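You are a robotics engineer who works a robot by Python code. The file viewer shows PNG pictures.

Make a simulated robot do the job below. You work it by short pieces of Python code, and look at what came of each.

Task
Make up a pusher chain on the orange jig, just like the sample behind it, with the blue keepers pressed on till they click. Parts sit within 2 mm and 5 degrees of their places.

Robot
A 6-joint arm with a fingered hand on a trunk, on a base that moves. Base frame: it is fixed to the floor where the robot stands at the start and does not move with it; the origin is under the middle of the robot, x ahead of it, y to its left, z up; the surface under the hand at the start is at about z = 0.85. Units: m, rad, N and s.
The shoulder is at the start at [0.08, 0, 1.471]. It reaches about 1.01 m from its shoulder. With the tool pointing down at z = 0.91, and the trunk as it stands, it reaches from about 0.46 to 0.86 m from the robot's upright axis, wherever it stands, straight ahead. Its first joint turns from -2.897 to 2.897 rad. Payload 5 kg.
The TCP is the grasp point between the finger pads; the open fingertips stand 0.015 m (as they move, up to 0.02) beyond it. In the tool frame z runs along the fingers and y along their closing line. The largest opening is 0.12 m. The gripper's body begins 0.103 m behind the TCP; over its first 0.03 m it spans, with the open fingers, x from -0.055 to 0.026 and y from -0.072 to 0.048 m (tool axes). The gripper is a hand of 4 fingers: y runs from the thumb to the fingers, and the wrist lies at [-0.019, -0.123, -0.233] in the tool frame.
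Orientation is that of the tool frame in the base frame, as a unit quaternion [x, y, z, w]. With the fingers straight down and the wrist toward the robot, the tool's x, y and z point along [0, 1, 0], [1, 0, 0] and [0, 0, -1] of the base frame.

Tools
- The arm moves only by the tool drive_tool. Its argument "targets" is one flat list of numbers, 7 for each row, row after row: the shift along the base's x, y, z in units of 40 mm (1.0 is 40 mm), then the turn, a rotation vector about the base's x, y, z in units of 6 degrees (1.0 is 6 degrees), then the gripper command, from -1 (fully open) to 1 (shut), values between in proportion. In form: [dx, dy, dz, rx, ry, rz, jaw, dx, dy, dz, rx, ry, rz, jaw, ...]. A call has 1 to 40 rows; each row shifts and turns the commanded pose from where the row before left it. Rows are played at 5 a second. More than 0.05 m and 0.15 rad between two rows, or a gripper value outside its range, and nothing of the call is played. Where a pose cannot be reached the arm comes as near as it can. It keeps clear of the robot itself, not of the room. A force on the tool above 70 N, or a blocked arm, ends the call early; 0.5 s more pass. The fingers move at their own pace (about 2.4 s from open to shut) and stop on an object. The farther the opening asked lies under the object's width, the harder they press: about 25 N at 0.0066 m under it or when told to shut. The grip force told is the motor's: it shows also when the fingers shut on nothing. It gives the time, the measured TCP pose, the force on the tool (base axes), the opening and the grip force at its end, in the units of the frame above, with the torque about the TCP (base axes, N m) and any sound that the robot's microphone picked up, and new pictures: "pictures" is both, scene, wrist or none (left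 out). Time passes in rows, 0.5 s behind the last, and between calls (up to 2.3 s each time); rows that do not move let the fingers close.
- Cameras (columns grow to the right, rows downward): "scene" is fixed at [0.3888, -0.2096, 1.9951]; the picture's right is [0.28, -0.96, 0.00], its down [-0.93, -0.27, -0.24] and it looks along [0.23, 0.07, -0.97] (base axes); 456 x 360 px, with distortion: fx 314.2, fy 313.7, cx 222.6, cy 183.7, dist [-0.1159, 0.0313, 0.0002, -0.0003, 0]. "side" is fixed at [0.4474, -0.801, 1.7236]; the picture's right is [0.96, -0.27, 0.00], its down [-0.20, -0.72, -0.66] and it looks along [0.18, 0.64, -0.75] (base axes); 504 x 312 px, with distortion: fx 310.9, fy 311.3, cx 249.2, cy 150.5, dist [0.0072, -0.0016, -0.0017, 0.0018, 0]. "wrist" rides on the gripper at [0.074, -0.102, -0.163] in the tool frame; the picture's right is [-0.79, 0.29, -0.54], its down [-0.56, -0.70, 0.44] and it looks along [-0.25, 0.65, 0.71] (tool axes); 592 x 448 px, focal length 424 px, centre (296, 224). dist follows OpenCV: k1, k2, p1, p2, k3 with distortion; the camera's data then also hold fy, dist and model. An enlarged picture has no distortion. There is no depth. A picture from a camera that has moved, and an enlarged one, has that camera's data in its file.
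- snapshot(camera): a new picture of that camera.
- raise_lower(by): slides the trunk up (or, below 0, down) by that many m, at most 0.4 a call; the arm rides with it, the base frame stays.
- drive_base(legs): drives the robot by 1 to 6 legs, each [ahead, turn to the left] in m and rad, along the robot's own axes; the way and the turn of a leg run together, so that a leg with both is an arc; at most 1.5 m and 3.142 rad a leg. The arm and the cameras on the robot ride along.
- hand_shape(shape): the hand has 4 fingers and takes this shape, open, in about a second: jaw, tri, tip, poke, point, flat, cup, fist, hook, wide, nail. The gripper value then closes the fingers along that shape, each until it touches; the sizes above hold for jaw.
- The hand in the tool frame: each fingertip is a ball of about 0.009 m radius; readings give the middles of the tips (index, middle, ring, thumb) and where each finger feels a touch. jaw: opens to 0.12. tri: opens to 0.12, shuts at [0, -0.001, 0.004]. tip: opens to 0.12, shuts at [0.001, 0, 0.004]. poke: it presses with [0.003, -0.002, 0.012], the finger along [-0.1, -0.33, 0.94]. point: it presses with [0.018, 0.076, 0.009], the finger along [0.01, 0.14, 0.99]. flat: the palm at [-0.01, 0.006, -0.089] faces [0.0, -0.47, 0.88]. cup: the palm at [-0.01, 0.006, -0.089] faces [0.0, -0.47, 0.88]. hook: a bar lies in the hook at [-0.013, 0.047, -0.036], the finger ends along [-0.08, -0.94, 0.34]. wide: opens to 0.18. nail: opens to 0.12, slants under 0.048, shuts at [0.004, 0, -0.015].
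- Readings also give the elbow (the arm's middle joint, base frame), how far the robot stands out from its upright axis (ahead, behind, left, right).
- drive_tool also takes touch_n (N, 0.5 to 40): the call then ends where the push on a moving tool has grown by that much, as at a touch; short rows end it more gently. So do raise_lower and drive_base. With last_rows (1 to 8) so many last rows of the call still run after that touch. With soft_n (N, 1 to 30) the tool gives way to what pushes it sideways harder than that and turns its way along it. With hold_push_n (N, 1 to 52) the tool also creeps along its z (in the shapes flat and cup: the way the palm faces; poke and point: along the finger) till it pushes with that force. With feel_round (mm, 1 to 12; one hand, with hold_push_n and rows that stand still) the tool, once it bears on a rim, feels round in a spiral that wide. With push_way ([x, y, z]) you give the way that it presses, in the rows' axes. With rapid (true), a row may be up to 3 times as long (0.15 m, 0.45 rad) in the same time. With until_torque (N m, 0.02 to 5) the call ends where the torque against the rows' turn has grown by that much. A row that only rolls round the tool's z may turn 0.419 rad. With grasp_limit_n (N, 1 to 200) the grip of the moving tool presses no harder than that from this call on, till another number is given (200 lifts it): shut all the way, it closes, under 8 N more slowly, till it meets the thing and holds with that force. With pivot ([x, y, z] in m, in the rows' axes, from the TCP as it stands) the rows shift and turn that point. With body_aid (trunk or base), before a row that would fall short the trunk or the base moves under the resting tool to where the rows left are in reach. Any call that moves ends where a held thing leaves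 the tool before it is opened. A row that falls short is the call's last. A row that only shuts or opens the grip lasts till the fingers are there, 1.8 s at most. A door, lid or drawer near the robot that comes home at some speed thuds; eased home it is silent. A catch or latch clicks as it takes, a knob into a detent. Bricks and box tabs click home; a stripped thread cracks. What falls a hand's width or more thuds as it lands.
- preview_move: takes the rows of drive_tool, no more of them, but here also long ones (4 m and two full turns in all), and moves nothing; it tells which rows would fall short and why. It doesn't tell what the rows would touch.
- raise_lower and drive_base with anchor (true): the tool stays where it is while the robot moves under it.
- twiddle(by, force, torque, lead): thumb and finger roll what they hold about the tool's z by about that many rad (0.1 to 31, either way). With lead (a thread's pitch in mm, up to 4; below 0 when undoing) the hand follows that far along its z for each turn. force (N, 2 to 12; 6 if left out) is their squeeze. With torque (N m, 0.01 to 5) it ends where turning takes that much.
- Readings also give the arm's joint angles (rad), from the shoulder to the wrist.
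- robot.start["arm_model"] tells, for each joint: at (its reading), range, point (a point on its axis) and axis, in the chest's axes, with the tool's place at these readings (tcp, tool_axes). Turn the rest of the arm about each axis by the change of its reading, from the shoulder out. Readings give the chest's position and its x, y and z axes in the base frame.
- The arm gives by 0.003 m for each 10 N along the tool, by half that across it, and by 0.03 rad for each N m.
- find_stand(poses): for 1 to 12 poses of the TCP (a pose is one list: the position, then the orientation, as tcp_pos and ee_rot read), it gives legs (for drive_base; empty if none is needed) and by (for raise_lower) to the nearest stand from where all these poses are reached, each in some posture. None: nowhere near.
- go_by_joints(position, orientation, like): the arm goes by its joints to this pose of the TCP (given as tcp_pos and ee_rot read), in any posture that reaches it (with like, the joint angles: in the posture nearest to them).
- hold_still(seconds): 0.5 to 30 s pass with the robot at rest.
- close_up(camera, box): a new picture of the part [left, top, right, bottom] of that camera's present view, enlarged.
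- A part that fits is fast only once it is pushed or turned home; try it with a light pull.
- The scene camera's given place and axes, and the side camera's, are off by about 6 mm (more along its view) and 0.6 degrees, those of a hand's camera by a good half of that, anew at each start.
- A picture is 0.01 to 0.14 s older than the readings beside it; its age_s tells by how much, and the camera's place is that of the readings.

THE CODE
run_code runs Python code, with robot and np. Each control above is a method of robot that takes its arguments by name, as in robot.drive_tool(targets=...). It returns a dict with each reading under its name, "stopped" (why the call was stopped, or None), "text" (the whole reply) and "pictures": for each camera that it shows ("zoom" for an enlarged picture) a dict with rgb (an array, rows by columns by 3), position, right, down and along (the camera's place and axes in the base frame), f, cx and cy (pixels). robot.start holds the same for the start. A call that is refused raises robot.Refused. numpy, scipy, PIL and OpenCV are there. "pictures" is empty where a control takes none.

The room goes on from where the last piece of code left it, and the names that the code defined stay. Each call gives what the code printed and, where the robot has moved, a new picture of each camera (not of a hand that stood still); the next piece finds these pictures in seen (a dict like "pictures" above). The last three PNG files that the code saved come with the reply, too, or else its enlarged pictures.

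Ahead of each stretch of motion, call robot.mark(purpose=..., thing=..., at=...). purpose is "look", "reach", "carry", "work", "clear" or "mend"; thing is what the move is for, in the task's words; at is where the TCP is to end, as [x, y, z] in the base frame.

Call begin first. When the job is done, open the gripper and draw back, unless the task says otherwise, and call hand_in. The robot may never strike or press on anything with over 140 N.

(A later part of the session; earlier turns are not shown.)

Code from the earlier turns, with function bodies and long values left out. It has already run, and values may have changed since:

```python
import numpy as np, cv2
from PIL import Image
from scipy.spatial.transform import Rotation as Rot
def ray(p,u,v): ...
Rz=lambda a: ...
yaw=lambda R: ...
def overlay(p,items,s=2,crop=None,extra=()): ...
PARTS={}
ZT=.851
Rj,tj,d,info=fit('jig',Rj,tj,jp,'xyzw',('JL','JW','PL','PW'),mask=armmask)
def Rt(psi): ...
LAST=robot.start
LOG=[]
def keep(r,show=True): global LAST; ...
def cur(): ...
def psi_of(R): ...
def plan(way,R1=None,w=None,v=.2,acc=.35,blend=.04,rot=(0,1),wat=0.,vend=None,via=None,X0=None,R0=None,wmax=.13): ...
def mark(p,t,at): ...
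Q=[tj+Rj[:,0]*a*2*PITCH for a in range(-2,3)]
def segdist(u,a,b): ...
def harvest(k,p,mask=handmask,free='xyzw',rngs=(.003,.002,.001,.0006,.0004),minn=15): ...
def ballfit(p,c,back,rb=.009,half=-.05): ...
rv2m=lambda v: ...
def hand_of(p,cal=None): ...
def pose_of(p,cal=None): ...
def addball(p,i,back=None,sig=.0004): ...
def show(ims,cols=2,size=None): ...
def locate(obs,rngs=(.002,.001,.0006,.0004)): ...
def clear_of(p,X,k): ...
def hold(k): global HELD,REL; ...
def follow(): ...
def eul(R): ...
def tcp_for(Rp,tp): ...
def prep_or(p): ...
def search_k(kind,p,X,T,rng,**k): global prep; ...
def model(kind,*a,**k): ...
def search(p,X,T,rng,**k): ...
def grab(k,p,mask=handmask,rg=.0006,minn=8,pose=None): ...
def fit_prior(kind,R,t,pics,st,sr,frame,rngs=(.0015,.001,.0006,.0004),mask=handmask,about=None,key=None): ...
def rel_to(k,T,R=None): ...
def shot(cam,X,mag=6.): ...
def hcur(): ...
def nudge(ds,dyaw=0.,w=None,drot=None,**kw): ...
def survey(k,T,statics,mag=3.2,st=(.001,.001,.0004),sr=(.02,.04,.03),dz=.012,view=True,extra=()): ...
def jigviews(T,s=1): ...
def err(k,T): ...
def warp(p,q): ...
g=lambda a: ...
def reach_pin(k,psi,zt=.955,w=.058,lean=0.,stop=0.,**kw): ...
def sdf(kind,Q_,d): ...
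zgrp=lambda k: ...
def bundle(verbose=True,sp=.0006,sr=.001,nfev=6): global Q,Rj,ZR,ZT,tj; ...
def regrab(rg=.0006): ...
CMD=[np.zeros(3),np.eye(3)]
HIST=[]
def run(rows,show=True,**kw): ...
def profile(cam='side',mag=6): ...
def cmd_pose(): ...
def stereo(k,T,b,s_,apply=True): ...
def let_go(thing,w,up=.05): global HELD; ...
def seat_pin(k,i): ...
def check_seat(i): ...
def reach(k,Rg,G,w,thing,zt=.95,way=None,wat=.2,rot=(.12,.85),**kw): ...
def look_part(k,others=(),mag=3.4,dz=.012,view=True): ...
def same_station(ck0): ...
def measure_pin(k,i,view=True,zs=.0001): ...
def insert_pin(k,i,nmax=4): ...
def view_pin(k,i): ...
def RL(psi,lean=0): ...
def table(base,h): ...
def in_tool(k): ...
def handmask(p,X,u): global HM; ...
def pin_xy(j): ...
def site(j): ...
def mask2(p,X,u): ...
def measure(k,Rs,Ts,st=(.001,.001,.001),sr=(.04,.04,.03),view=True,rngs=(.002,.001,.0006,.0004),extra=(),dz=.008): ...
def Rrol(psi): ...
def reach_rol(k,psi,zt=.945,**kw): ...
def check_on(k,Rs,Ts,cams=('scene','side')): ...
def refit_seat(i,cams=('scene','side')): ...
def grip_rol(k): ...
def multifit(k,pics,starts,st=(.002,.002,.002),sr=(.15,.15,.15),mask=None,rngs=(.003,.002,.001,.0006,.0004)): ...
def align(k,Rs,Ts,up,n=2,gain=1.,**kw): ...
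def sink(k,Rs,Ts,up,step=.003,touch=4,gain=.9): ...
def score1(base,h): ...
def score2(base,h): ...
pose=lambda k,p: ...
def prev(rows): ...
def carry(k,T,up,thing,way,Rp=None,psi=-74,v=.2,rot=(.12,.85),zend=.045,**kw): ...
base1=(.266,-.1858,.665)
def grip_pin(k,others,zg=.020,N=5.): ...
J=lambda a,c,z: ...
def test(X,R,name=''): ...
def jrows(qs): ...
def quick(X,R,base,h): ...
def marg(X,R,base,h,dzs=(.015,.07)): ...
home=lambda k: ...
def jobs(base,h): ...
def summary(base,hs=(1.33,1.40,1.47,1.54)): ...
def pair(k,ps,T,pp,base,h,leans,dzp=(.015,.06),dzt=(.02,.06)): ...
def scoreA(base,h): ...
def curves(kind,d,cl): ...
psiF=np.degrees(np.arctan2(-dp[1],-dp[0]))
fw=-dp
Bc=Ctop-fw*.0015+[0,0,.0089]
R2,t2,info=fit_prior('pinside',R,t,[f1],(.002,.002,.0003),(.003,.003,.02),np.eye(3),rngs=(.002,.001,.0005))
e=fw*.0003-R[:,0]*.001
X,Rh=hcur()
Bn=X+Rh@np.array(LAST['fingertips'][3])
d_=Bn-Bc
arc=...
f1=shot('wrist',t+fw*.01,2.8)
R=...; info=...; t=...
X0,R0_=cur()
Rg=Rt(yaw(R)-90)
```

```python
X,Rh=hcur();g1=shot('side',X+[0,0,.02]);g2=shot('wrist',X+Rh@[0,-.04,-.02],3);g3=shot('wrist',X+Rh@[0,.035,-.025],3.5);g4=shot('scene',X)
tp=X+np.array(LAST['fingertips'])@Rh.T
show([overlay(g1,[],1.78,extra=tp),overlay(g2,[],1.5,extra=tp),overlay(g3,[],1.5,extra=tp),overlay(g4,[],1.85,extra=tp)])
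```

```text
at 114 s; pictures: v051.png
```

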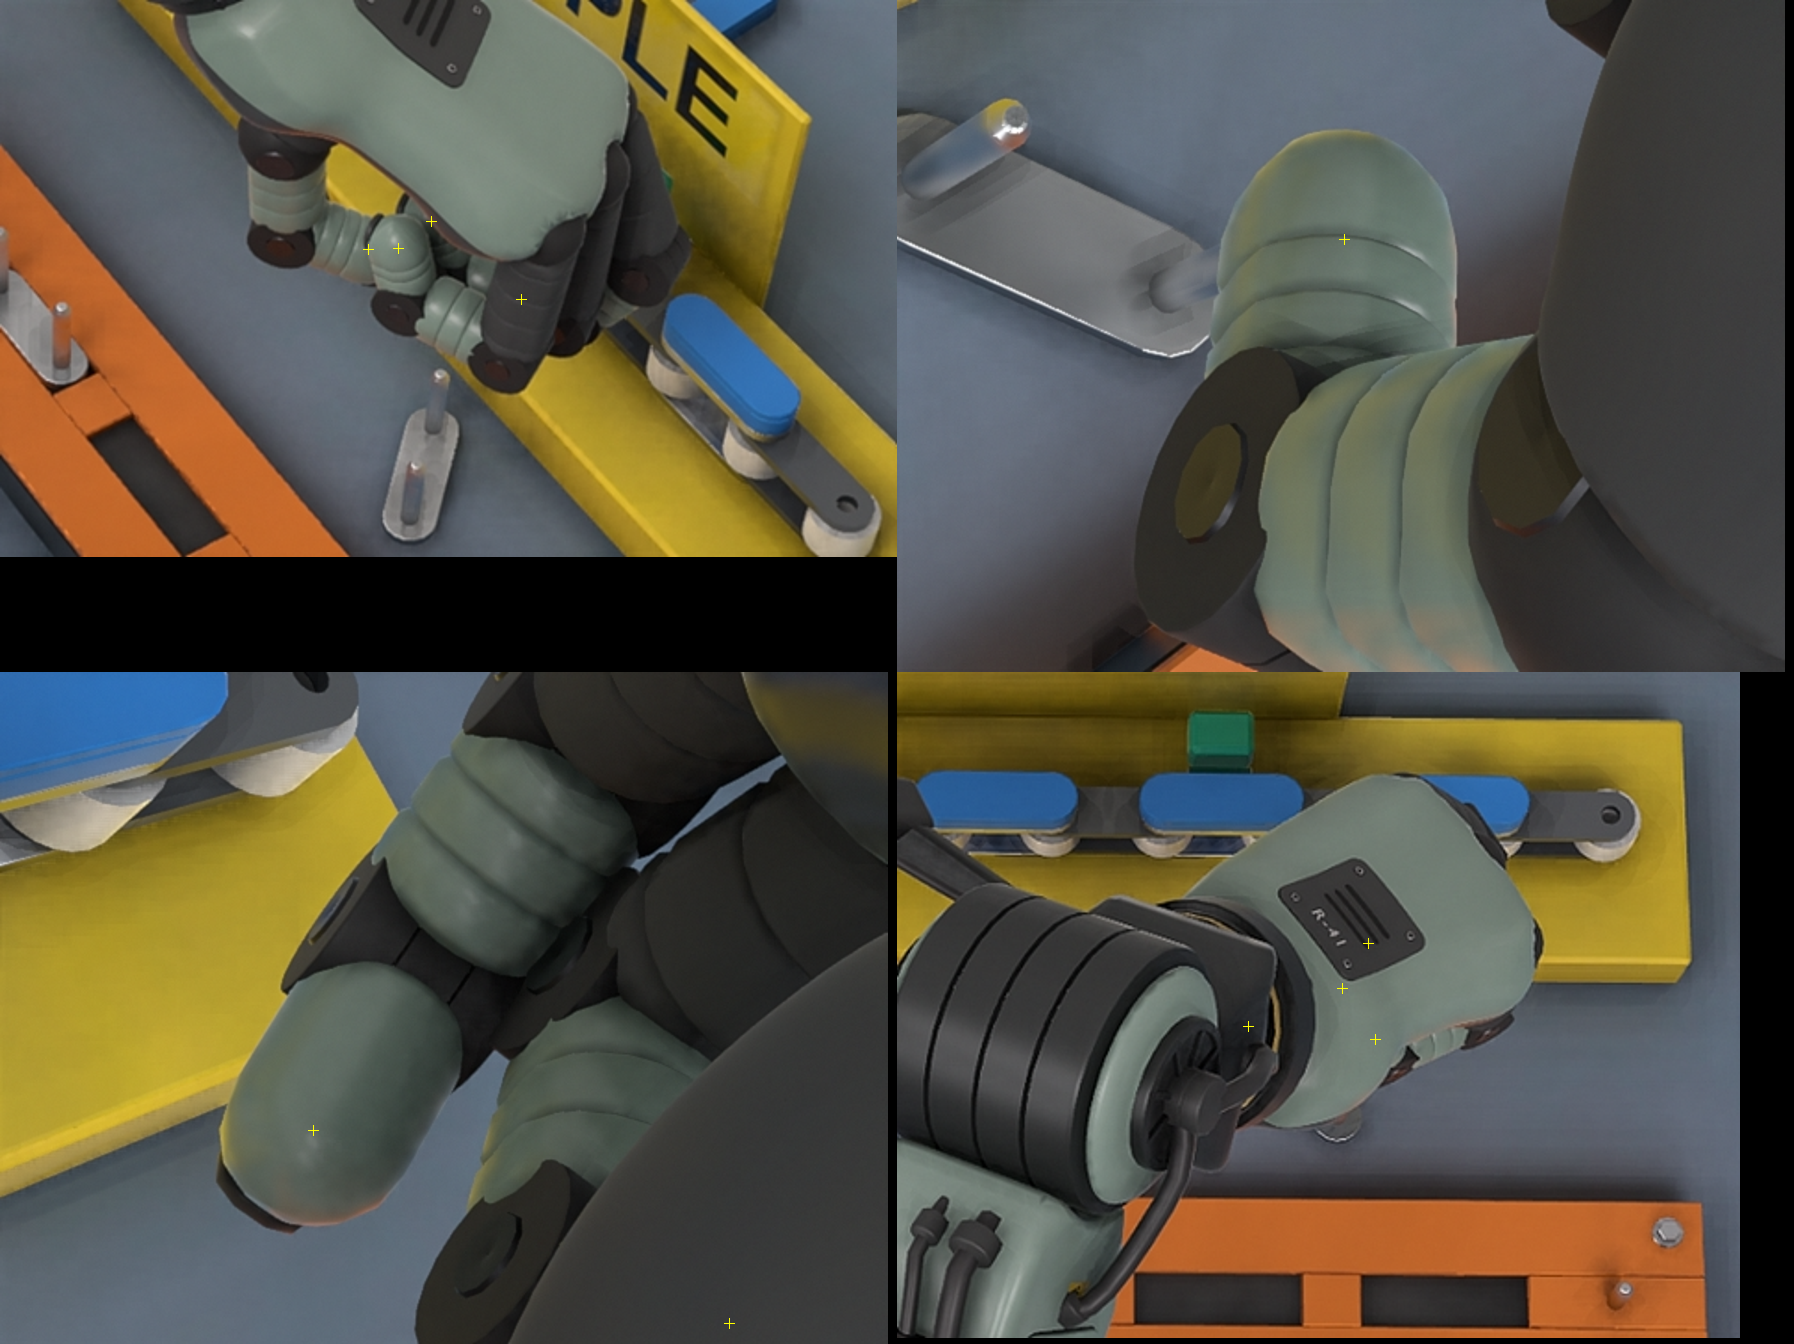

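```python
def onx(p,u,v,x):
    X,Rh=hand_of(p);o,d=ray(p,u,v);o=Rh.T@(o-X);d=Rh.T@d;return np.round((o+d*(x-o[0])/d[0])*1e3,1)
for x in(.012,.014,.016): print('thumb DIP +x cap',onx(g2,(1208-897)/1.5,482/1.5,x),'index DIP cap',onx(g3,333/1.5,(912-672)/1.5,x+.002))
for x in(-.006,-.008,-.010): print('thumb DIP -x cap',onx(g1,277/1.78,247/1.78,x),'PIP',onx(g1,273/1.78,160/1.78,x),'index PIP',onx(g1,636/1.78,281/1.78,x+.006))
for x in(.004,.008): print('nail',onx(g3,218/1.5,(1180-672)/1.5,x+.005),onx(g3,298/1.5,(1228-672)/1.5,x-.005))
for x in(-.042,-.045): print('ring DIP',onx(g1,395/1.78,316/1.78,x),'ring PIP',onx(g1,497/1.78,371/1.78,x))
print('middle DIP',onx(g3,490/1.5,(1252-672)/1.5,-.002))
```

```text
thumb DIP +x cap [ 12.  -53.2 -25.9] index DIP cap [ 14.   36.  -25.4]
thumb DIP +x cap [ 14.  -54.7 -30.2] index DIP cap [ 16.   31.5 -29.8]
thumb DIP +x cap [ 16.  -56.2 -34.5] index DIP cap [ 18.   27.  -34.3]
thumb DIP -x cap [ -6.  -52.8 -18.3] PIP [ -6.  -56.2 -56.4] index PIP [  0.   55.3 -42.5]
thumb DIP -x cap [ -8.  -52.2 -20.7] PIP [ -8.  -55.7 -58.7] index PIP [ -2.   55.6 -44.8]
thumb DIP -x cap [-10.  -51.7 -23. ] PIP [-10.  -55.1 -60.9] index PIP [ -4.   55.8 -47. ]
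nail [  9.   15.3 -10.1] [-1.  17.4 -8.2]
nail [ 13.    8.2 -19.3] [  3.   11.2 -16.3]
ring DIP [-42.   -5.9 -46.2] ring PIP [-42.   26.  -35.3]
ring DIP [-45.   -5.2 -49.8] ring PIP [-45.   26.5 -39. ]
middle DIP [ -2.    2.  -39.2]
at 114 s; pictures: none, as the robot has not moved
```

```python
t=PARTS['pE'][2];ya=yaw(PARTS['pE'][1])
for l in(-20,-10,0,10,20):
    print(l,'pick %.2f'%marg(t,RL(ya,l),base1,1.47,(.02,.05)),'Q4 106: %.2f'%marg(Q[3],RL(106.4,l),base1,1.47,(.02,.035)),'Q4 -74: %.2f'%marg(Q[3],RL(-73.6,l),base1,1.47,(.025,.04)),'Q5 -74: %.2f'%marg(Q[4],RL(-73.6,l),base1,1.47,(.025,.04)),
      'mid',[round(marg(t,RL(p,l),base1,1.47,(.025,)),2) for p in(30,0,-30,-74,80,106)])
print([round(marg(Q[3],RL(106.4,l),base1,1.55,(.02,.035)),2) for l in(-20,-10,0)])
```

```text
-20 pick 0.12 Q4 106: -0.10 Q4 -74: -0.05 Q5 -74: 0.09 mid [np.float64(0.07), np.float64(0.05), np.float64(0.15), np.float64(0.09), np.float64(0.18), np.float64(0.07)]
-10 pick 0.16 Q4 106: -0.18 Q4 -74: 0.06 Q5 -74: 0.15 mid [np.float64(0.12), np.float64(0.07), np.float64(0.11), np.float64(0.19), np.float64(0.21), np.float64(-0.01)]
0 pick 0.21 Q4 106: -0.25 Q4 -74: 0.02 Q5 -74: 0.08 mid [np.float64(0.16), np.float64(0.1), np.float64(0.07), np.float64(0.2), np.float64(0.11), np.float64(-0.07)]
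10 pick 0.19 Q4 106: -0.31 Q4 -74: -0.07 Q5 -74: 0.01 mid [np.float64(0.19), np.float64(0.12), np.float64(0.06), np.float64(0.12), np.float64(0.03), np.float64(-0.12)]
20 pick 0.11 Q4 106: -0.37 Q4 -74: -0.15 Q5 -74: -0.02 mid [np.float64(0.22), np.float64(0.14), np.float64(0.06), np.float64(0.04), np.float64(-0.02), np.float64(-0.15)]
[np.float64(0.08), np.float64(0.01), np.float64(-0.06)]
at 114 s; pictures: none, as the robot has not moved
```

```python
import inspect
a=robot.snapshot(camera='scene')['pictures']['scene'];b=robot.snapshot(camera='side')['pictures']['side'];c=robot.snapshot(camera='wrist')['pictures']['wrist']
ims=[Image.fromarray(np.array(p['rgb']).astype(np.uint8)) for p in (a,b,c)]
ims=[ims[0].resize((912,720),Image.LANCZOS),ims[1].resize((1008,624),Image.LANCZOS),ims[2].resize((888,672),Image.LANCZOS)]
show(ims,2)
print({k:(v[0],np.round(v[2],4),round(yaw(v[1]),1)) for k,v in PARTS.items()})
print(LAST['text'])
```

```text
{'pA': ('pin', array([ 0.,  0., -1.]), np.float64(-73.8)), 'pB': ('pin', array([ 0.,  0., -1.]), np.float64(-73.5)), 'pC': ('pin', array([ 0.,  0., -1.]), np.float64(-74.4)), 'pD': ('pin', array([0.8471, 0.3276, 0.8505]), np.float64(6.0)), 'pE': ('pin', array([ 0.7449, -0.2029,  0.8505]), np.float64(52.2)), 'rA': ('rol', array([0.5829, 0.0563, 0.8733]), np.float64(-74.9)), 'rD': ('rol', array([0.8969, 0.0657, 0.8505]), np.float64(-92.6)), 'rE': ('rol', array([ 0.895 , -0.4334,  0.8505]), np.float64(-79.0)), 'rF': ('rol', array([ 0.7221, -0.4486,  0.8505]), np.float64(-25.9)), 'rB': ('rol', array([ 0.6043, -0.0166,  0.8741]), np.float64(-72.8)), 'rC': ('rol', array([0.9026, 0.2336, 0.8505]), np.float64(-51.0)), 't1': ('top', array([ 0.5055, -0.2269,  0.8632]), np.float64(16.5)), 't2': ('dog', array([ 0.5258, -0.2958,  0.8632]), np.float64(16.4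)), 't3': ('top', array([ 0.5456, -0.3701,  0.8632]), np.float64(21.1)), 't4': ('dog', array([ 0.5664, -0.4336,  0.8632]), np.float64(16.5)), 't5': ('top', array([ 0.5867, -0.5025,  0.8632]), np.float64(16.5)), 'kA': ('keep', array([0.3834, 0.2538, 0.851 ]), np.float64(13.8)), 'kB': ('keep', array([0.3886, 0.1092, 0.851 ]), np.float64(-5.2)), 'kC': ('keep', array([ 0.4706, -0.1021,  0.851 ]), np.float64(-92.4)), 'kD': ('keep', array([ 0.6962, -0.5295,  0.851 ]), np.float64(23.4)), 'kE': ('keep', array([ 0.9207, -0.0313,  0.851 ]), np.float64(-2.3)), 'jig': ('jig', array([ 0.6368, -0.1258,  0.8736]), np.float64(-73.6)), 'sA': ('pin', array([ 0.6371, -0.1254,  0.8705]), np.float64(-73.5)), 'sB': ('pin', array([ 0.6157, -0.0534,  0.8705]), np.float64(-73.7)), 'sC': ('pin', array([0.5933, 0.0195, 0.8705]), np.float64(-73.5))}
clock: 114.4
tcp_pos: [0.7476, -0.2033, 0.9294]
ee_rot: [0.897, 0.442, 0.0, 0.001]
contact_force: [0.2, 0.6, 0.8]
mean force: [0.11, 0.15, -0.04]
moment: [0.0, -0.01, 0.01]
grip_width: 0.0303
gripper_force: 0.0
shape: nail
fingertips: [[0.004, 0.0223, -0.0151], [-0.012, -0.005, -0.0562], [-0.0328, -0.0092, -0.065], [0.0035, -0.0264, -0.0181]]
joint angles: [0.684, -0.14, 0.0, 2.124, -0.367, -1.445, 0.578]
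elbow: [0.3105, -0.1358, 1.0635]
joints allow a turn about the tool's z of: [0.873, -1.92]
trunk travel left (down, up): [-0.75, 0.09]
robot x, y, heading: [0.2687, -0.1894, 0.665]
stands out: [0.428, 0.296, 0.338, 0.381]
chest position: [0.2664, -0.186, 1.4708]
chest axes: [[0.7873, 0.6166, 0.0], [-0.6166, 0.7873, 0.0001], [0.0, 0.0, 1.0]]
at 114 s; pictures: v052.png
```

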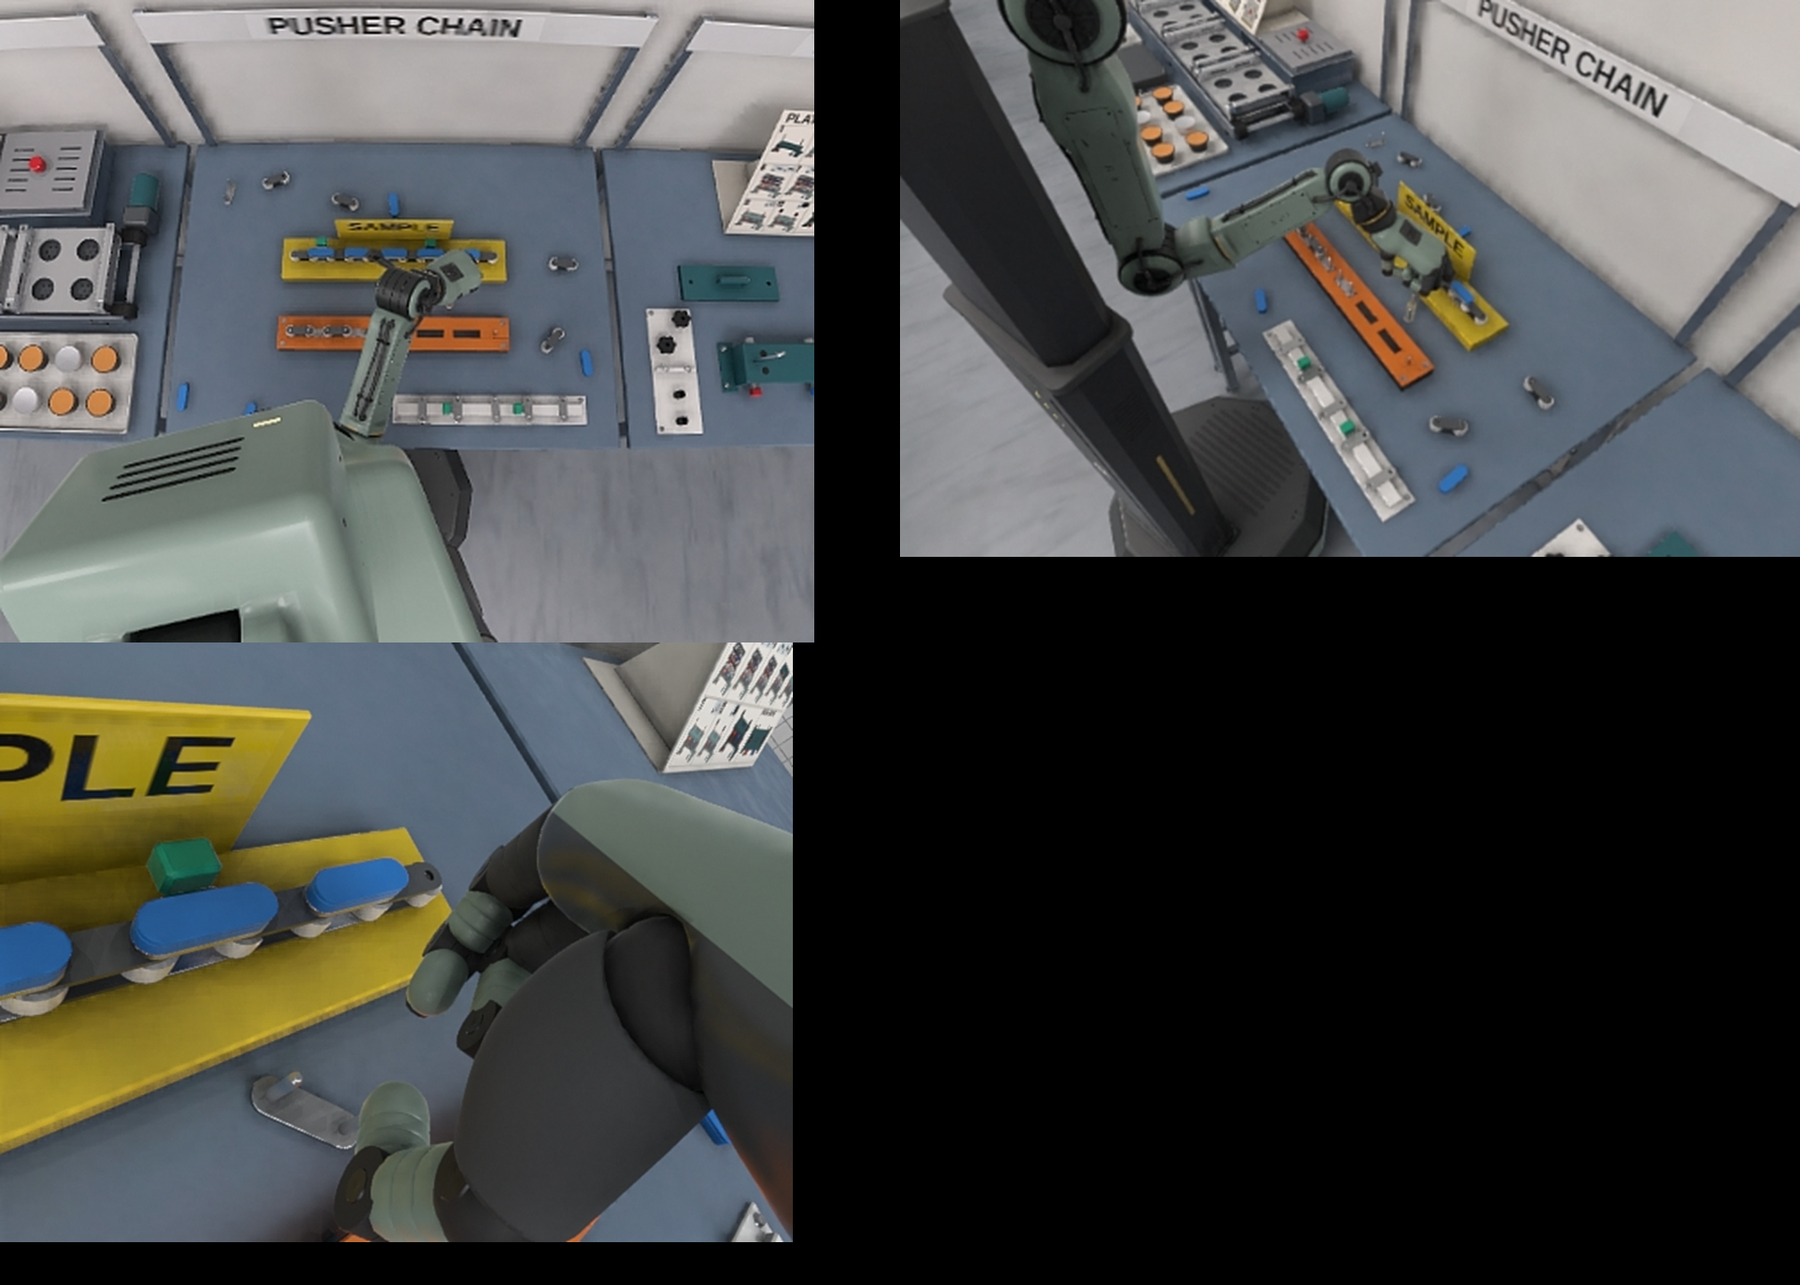

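```python
for l in LOG:
    if 'tcp_pos' not in l: continue
    R=Rot.from_quat(l['ee_rot']).as_matrix();tilt=np.degrees(Rot.from_matrix(Rt(psi_of(R)).T@R).as_rotvec())
    ft=np.array(l['fingertips'])*1e3
    print('%.1f'%l['clock'],np.round(l['tcp_pos'],3),'psi %.0f'%psi_of(R),np.round(tilt[:2]),'w %.4f'%l['grip_width'],'gf',l['gripper_force'],l.get('shape'),np.round(ft[0],1),np.round(ft[3],1),(l['stopped'] or '')[:40])
```

```text
0.9 [ 0.709 -0.083  1.124] psi 0 [0. 0.] w 0.1159 gf 0.1 tip [ 0.1 63.8  5.2] [ -0.1 -69.9   1.8] 
4.2 [ 0.56  -0.119  0.916] psi -77 [-0.  0.] w 0.0628 gf 0.1 tip [ 0.4 39.7  4.5] [  0.3 -41.6   3.6] 
5.3 [ 0.558 -0.121  0.875] psi -77 [-0. -0.] w 0.0564 gf 0.1 tip [ 0.3 36.3  6.5] [  0.1 -38.2   5. ] 
6.8 [ 0.558 -0.121  0.874] psi -77 [-0. -0.] w 0.0406 gf 5.8 tip [ 0.4 29.5  5.4] [  0.3 -29.6   3.4] 
9.0 [ 0.636 -0.126  0.905] psi -73 [0. 0.] w 0.0398 gf 5.1 tip [ 0.6 27.7  4.5] [  0.3 -29.6   3.4] 
9.9 [ 0.637 -0.127  0.9  ] psi -73 [0. 0.] w 0.0390 gf 4.0 tip [ 0.2 28.8  5. ] [  0.3 -29.6   3.4] 
11.8 [ 0.636 -0.129  0.896] psi -73 [0. 0.] w 0.0397 gf 5.7 tip [-0.3 28.2  5. ] [  0.3 -29.6   3.4] stopped in row 6: the force on the tool 
13.8 [ 0.635 -0.128  0.894] psi -73 [0. 0.] w 0.0388 gf 5.7 tip [-0.3 28.2  5. ] [  0.  -29.9   3.8] stopped in row 7: the force on the tool 
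14.9 [ 0.632 -0.127  0.895] psi -72 [0. 0.] w 0.0409 gf 5.8 tip [-0.3 28.2  5. ] [  0.5 -30.1   2.2] 
15.6 [ 0.632 -0.129  0.895] psi -71 [0. 0.] w 0.0396 gf 5.4 tip [-0.3 28.2  5. ] [  0.5 -30.1   2.2] 
17.3 [ 0.632 -0.129  0.894] psi -71 [0. 0.] w 0.0563 gf 0.1 tip [ 0.4 37.   4.7] [ -0.7 -37.8   3.4] 
20.9 [0.476 0.144 0.874] psi -4 [-0.  0.] w 0.0576 gf 0.1 tip [-0.1 37.7  4.8] [  0.2 -38.7   4.6] 
21.7 [0.477 0.144 0.869] psi -4 [-0.  0.] w 0.0576 gf 0.2 tip [-0.1 37.7  4.8] [  0.2 -38.7   4.6] 
23.4 [0.477 0.144 0.869] psi -4 [-0.  0.] w 0.0397 gf 7.9 tip [ 0.4 27.9  4.9] [  0.4 -31.5   2.9] 
27.1 [ 0.616 -0.056  0.896] psi -74 [0. 0.] w 0.0402 gf 8.4 tip [ 0.4 27.9  4.9] [  0.4 -31.5   2.9] 
27.7 [ 0.615 -0.055  0.894] psi -73 [-0.  0.] w 0.0402 gf 8.0 tip [ 0.4 27.9  4.9] [  0.4 -31.5   2.9] 
28.5 [ 0.615 -0.054  0.892] psi -73 [-0.  0.] w 0.0402 gf 7.6 tip [ 0.4 27.9  4.9] [  0.4 -31.5   2.9] 
29.7 [ 0.615 -0.055  0.89 ] psi -73 [-0.  0.] w 0.0402 gf 8.2 tip [ 0.4 27.9  4.9] [  0.4 -31.5   2.9] 
31.2 [ 0.615 -0.055  0.89 ] psi -73 [-0.  0.] w 0.0513 gf 0.1 tip [-0.1 33.7  4.9] [ -0.3 -36.1   3.4] 
35.6 [0.645 0.267 0.873] psi 25 [0. 0.] w 0.0560 gf 0.0 tip [ 0.1 36.9  4.8] [  0.  -37.7   3. ] 
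36.4 [0.645 0.268 0.872] psi 25 [-0.  0.] w 0.0560 gf 0.0 tip [ 0.1 36.9  4.8] [  0.  -37.7   3. ] 
38.1 [0.645 0.268 0.872] psi 25 [-0.  0.] w 0.0402 gf 8.0 tip [-0.6 28.4  4.6] [  0.6 -31.2   2.5] 
42.5 [0.595 0.019 0.899] psi -74 [1. 0.] w 0.0411 gf 7.8 tip [ 0.7 26.8  4.9] [  0.6 -31.2   2.5] 
43.2 [0.593 0.019 0.894] psi -74 [1. 0.] w 0.0411 gf 8.1 tip [ 0.7 26.8  4.9] [  0.6 -31.2   2.5] 
44.0 [0.594 0.017 0.893] psi -74 [1. 0.] w 0.0411 gf 8.0 tip [ 0.7 26.8  4.9] [  0.6 -31.2   2.5] 
44.8 [0.594 0.019 0.893] psi -74 [1. 0.] w 0.0413 gf 7.5 tip [-0.8 27.9  4.9] [  0.6 -31.2   2.5] 
45.4 [0.593 0.018 0.892] psi -74 [1. 1.] w 0.0416 gf 7.7 tip [-0.8 27.9  4.9] [ -0.7 -29.6   3. ] 
46.2 [0.593 0.017 0.89 ] psi -74 [1. 0.] w 0.0416 gf 8.0 tip [-0.1 27.1  4.3] [  0.2 -30.4   3.5] 
47.7 [0.593 0.017 0.89 ] psi -74 [1. 0.] w 0.0506 gf 0.0 tip [-0.4 34.4  4.4] [ -0.3 -34.6   3.5] 
50.5 [0.542 0.247 0.871] psi -33 [-0. -0.] w 0.0377 gf 0.1 tip [ 1.5 27.3  5.1] [ -0.1 -27.8   3.3] 
51.2 [0.542 0.246 0.865] psi -32 [-0. -0.] w 0.0382 gf 0.1 tip [ 1.5 27.3  5.1] [ -0.1 -27.8   3.3] 
52.7 [0.544 0.246 0.868] psi -32 [-0. -0.] w 0.0023 gf 6.6 tip [ 1.9 13.2  6.6] [  0.1 -16.9   4.4] 
55.8 [0.585 0.056 0.921] psi 15 [1. 1.] w 0.0092 gf 8.0 tip [ 1.7 11.5  4.7] [ -0.1 -14.9   2.6] 
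56.7 [0.585 0.055 0.919] psi 13 [-2. -1.] w 0.0092 gf 7.9 tip [ 1.7 11.5  4.7] [ -0.1 -14.9   2.6] 
59.2 [0.585 0.055 0.892] psi 13 [-2. -1.] w 0.0092 gf 8.0 tip [ 1.7 11.5  4.7] [ -0.1 -14.9   2.6] 
60.9 [0.584 0.055 0.89 ] psi 13 [-2. -1.] w 0.0335 gf 0.1 tip [ 0.9 23.9  5.7] [  0.4 -26.1   3.4] 
63.3 [0.477 0.019 0.871] psi -24 [-2.  0.] w 0.0375 gf 0.0 tip [ 0.1 27.8  4.7] [  0.4 -29.4   2.8] 
64.0 [0.478 0.018 0.87 ] psi -24 [-2.  0.] w 0.0375 gf 0.1 tip [ 0.1 27.8  4.7] [  0.4 -29.4   2.8] 
65.7 [0.478 0.018 0.87 ] psi -24 [-2.  0.] w 0.0156 gf 7.4 tip [ 1.8 14.2  4.7] [ -0.2 -17.    3.1] 
68.5 [ 0.606 -0.019  0.926] psi 16 [-0.  1.] w 0.0126 gf 8.0 tip [ 3.  12.6  4.4] [  0.4 -16.4   3.3] 
69.5 [ 0.605 -0.02   0.92 ] psi 13 [9. 1.] w 0.0126 gf 8.1 tip [ 3.  12.6  4.4] [  0.4 -16.4   3.3] 
71.9 [ 0.606 -0.02   0.893] psi 15 [9. 0.] w 0.0126 gf 8.2 tip [ 3.  12.6  4.4] [  0.4 -16.4   3.3] 
73.6 [ 0.607 -0.02   0.893] psi 15 [9. 0.] w 0.0322 gf 0.1 tip [ 1.6 24.6  5.2] [  0.5 -25.2   2.6] 
75.4 [ 0.606 -0.02   1.034] psi 5 [0. 0.] w 0.0573 gf 0.1 tip [-0.4 37.3  4.8] [  0.2 -38.6   3.3] 
84.7 [0.756 0.173 1.034] psi 43 [0. 0.] w 0.0573 gf 0.1 tip [-0.4 37.3  4.8] [  0.2 -38.6   3.3] 
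87.1 [0.8   0.22  0.877] psi 79 [0. 0.] w 0.0573 gf 0.0 tip [-0.4 37.3  4.8] [  0.2 -38.6   3.3] 
87.8 [0.803 0.222 0.873] psi 79 [0. 0.] w 0.0573 gf 0.1 tip [-0.4 37.3  4.8] [  0.2 -38.6   3.3] 
89.1 [0.803 0.222 0.873] psi 79 [0. 0.] w 0.0402 gf 8.3 tip [ 1.1 28.5  4.6] [  0.  -30.4   2.9] 
91.8 [0.722 0.089 0.986] psi 34 [-0.  1.] w 0.0218 gf 0.0 tip [ 0.8 19.   5.1] [  0.2 -20.9   2.8] stopped in row 11: the held thing left t
97.3 [0.694 0.02  0.877] psi -85 [ 0. 20.] w 0.0528 gf 0.1 tip [-0.1 36.6  5.2] [  0.2 -36.7   2.2] 
97.8 [0.695 0.021 0.876] psi -85 [ 0. 20.] w 0.0528 gf 0.1 tip [-0.1 36.6  5.2] [  0.2 -36.7   2.2] 
98.9 [0.695 0.021 0.876] psi -85 [ 0. 20.] w 0.0403 gf 5.0 tip [ 0.6 28.5  4.4] [ -0.7 -30.1   3.7] 
103.0 [ 0.73  -0.236  0.915] psi -73 [ 1. 12.] w 0.0222 gf 0.1 tip [ 0.7 17.9  5.7] [  0.3 -21.8   2.1] stopped in row 19: the held thing left t
105.8 [ 0.744 -0.205  0.886] psi -32 [0. 0.] w 0.0095 gf 0.0 tip [ 2.8 15.   5.3] [ -0.6 -16.4   3.1] 
107.1 [ 0.745 -0.204  0.879] psi -32 [0. 0.] w 0.0096 gf 0.1 tip [ 2.8 15.   5.3] [ -0.6 -16.4   3.1] 
109.4 [ 0.76  -0.214  0.872] psi -32 [0. 0.] w 0.0080 gf 0.1 tip [ 2.8 15.   5.3] [  0.1 -16.1   3.4] 
110.7 [ 0.747 -0.203  0.93 ] psi -37 [-0. -0.] w 0.0080 gf 0.1 tip [ 2.8 15.   5.3] [  0.1 -16.1   3.4] 
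111.6 [ 0.748 -0.203  0.929] psi -38 [-0. -0.] w 0.1139 gf 0.1 nail [ 0.2 64.8  3.5] [ -0.1 -68.4   3.3] 
114.4 [ 0.748 -0.203  0.929] psi -38 [-0. -0.] w 0.0303 gf 0.0 nail [  4.   22.3 -15.1] [  3.5 -26.4 -18.1]
at 114 s; pictures: none, as the robot has not moved
```

```python
k='pE';_,R,t=PARTS[k];Rg=Rt(yaw(R));zg=.025
G=t+[0,0,zg+.002]-Rg@[.0003,-.0004,.004]
mark('reach','pin link',G)
keep(robot.hand_shape(shape='tip'));GW=.12;HIST.append((LAST['clock'],CMD[0].copy(),CMD[1].copy(),None))
X0,R0_=cmd_pose();print(X0,G)
rows=plan([np.r_[G[:2],X0[2]-.005],G],Rg,.051,rot=(0,.42),vend=(.02,.035),X0=X0,R0=R0_,v=.08);prev(rows)
print(np.round(np.cumsum(rows[:,2])*40,1),np.round(np.cumsum(rows[:,5])*6))
```

```text
t=115.3 [ 0.7475 -0.2033  0.9294] psi -37.54 tilt [-0.1  -0.05] F [0.3, 1.2, -0.3] M [-0.02, -0.01, -0.02] w 0.1096 gf 0.2 stop: None []
[ 0.7469 -0.2029  0.9307] [ 0.7454 -0.2027  0.8815]
16 rows; every row is in reach
[ -2.3  -4.2  -5.8  -7.3  -8.7 -10.1 -11.4 -12.8 -14.3 -15.8 -17.6 -20.  -29.8 -36.7 -43.7 -49.2] [ 7. 14. 22. 29. 36. 44. 51. 59. 66. 73. 81. 88. 90. 90. 90. 90.]
at 116 s; pictures: scene, wrist, side
```

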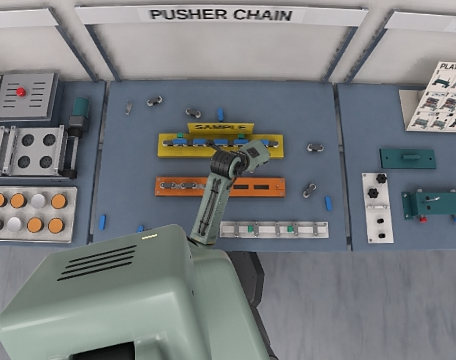

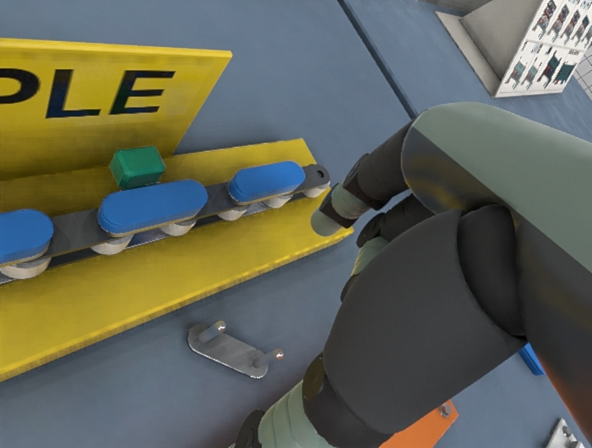

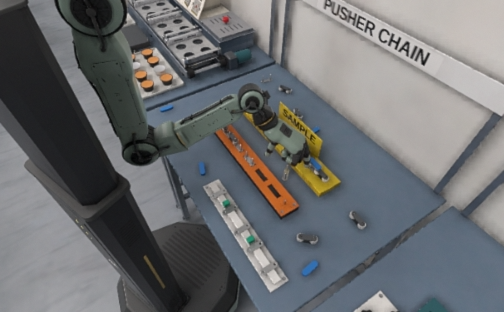

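```python
run(rows)
now=look_part('pE',[('jig',2.4)] if False else [])
print(LAST['fingertips'])
X,Rh=hcur();f=np.array(LAST['fingertips'])
p=now[0][0]
show([overlay(p,[PARTS['pE']],2.2,extra=[X+Rh@f[0],X+Rh@f[3]]),overlay(shot('side',PARTS['pE'][2]+[0,0,.02]),[PARTS['pE']],5,(PARTS['pE'][2]+[0,0,.02],.05))])
```

```text
t=121.5 [ 0.7465 -0.203   0.8809] psi 52.44 tilt [ 0.11 -0.04] F [-0.6, -0.1, 1.0] M [-0.01, 0.0, 0.0] w 0.0511 gf 0.0 stop: None ['touch: [[-0.0068, 0.0409, 0.0077], -, -, -]', "joints allow a turn about the tool's z of: [2.618, -0.698]"]
hand (array([ 0.12,  0.94,  0.23, -0.31, -0.07, -0.37]), 72, 0.86) in tool (array([ 0.0001, -0.0019,  0.0305]), np.float64(-0.2758685756106516))
[[0.0001, 0.0345, 0.0053], [-0.0127, -0.0052, -0.0552], [-0.0324, -0.0081, -0.0663], [0.0001, -0.0354, 0.0038]]
at 121 s; pictures: scene, wrist, side, v053.png, v054.png
```

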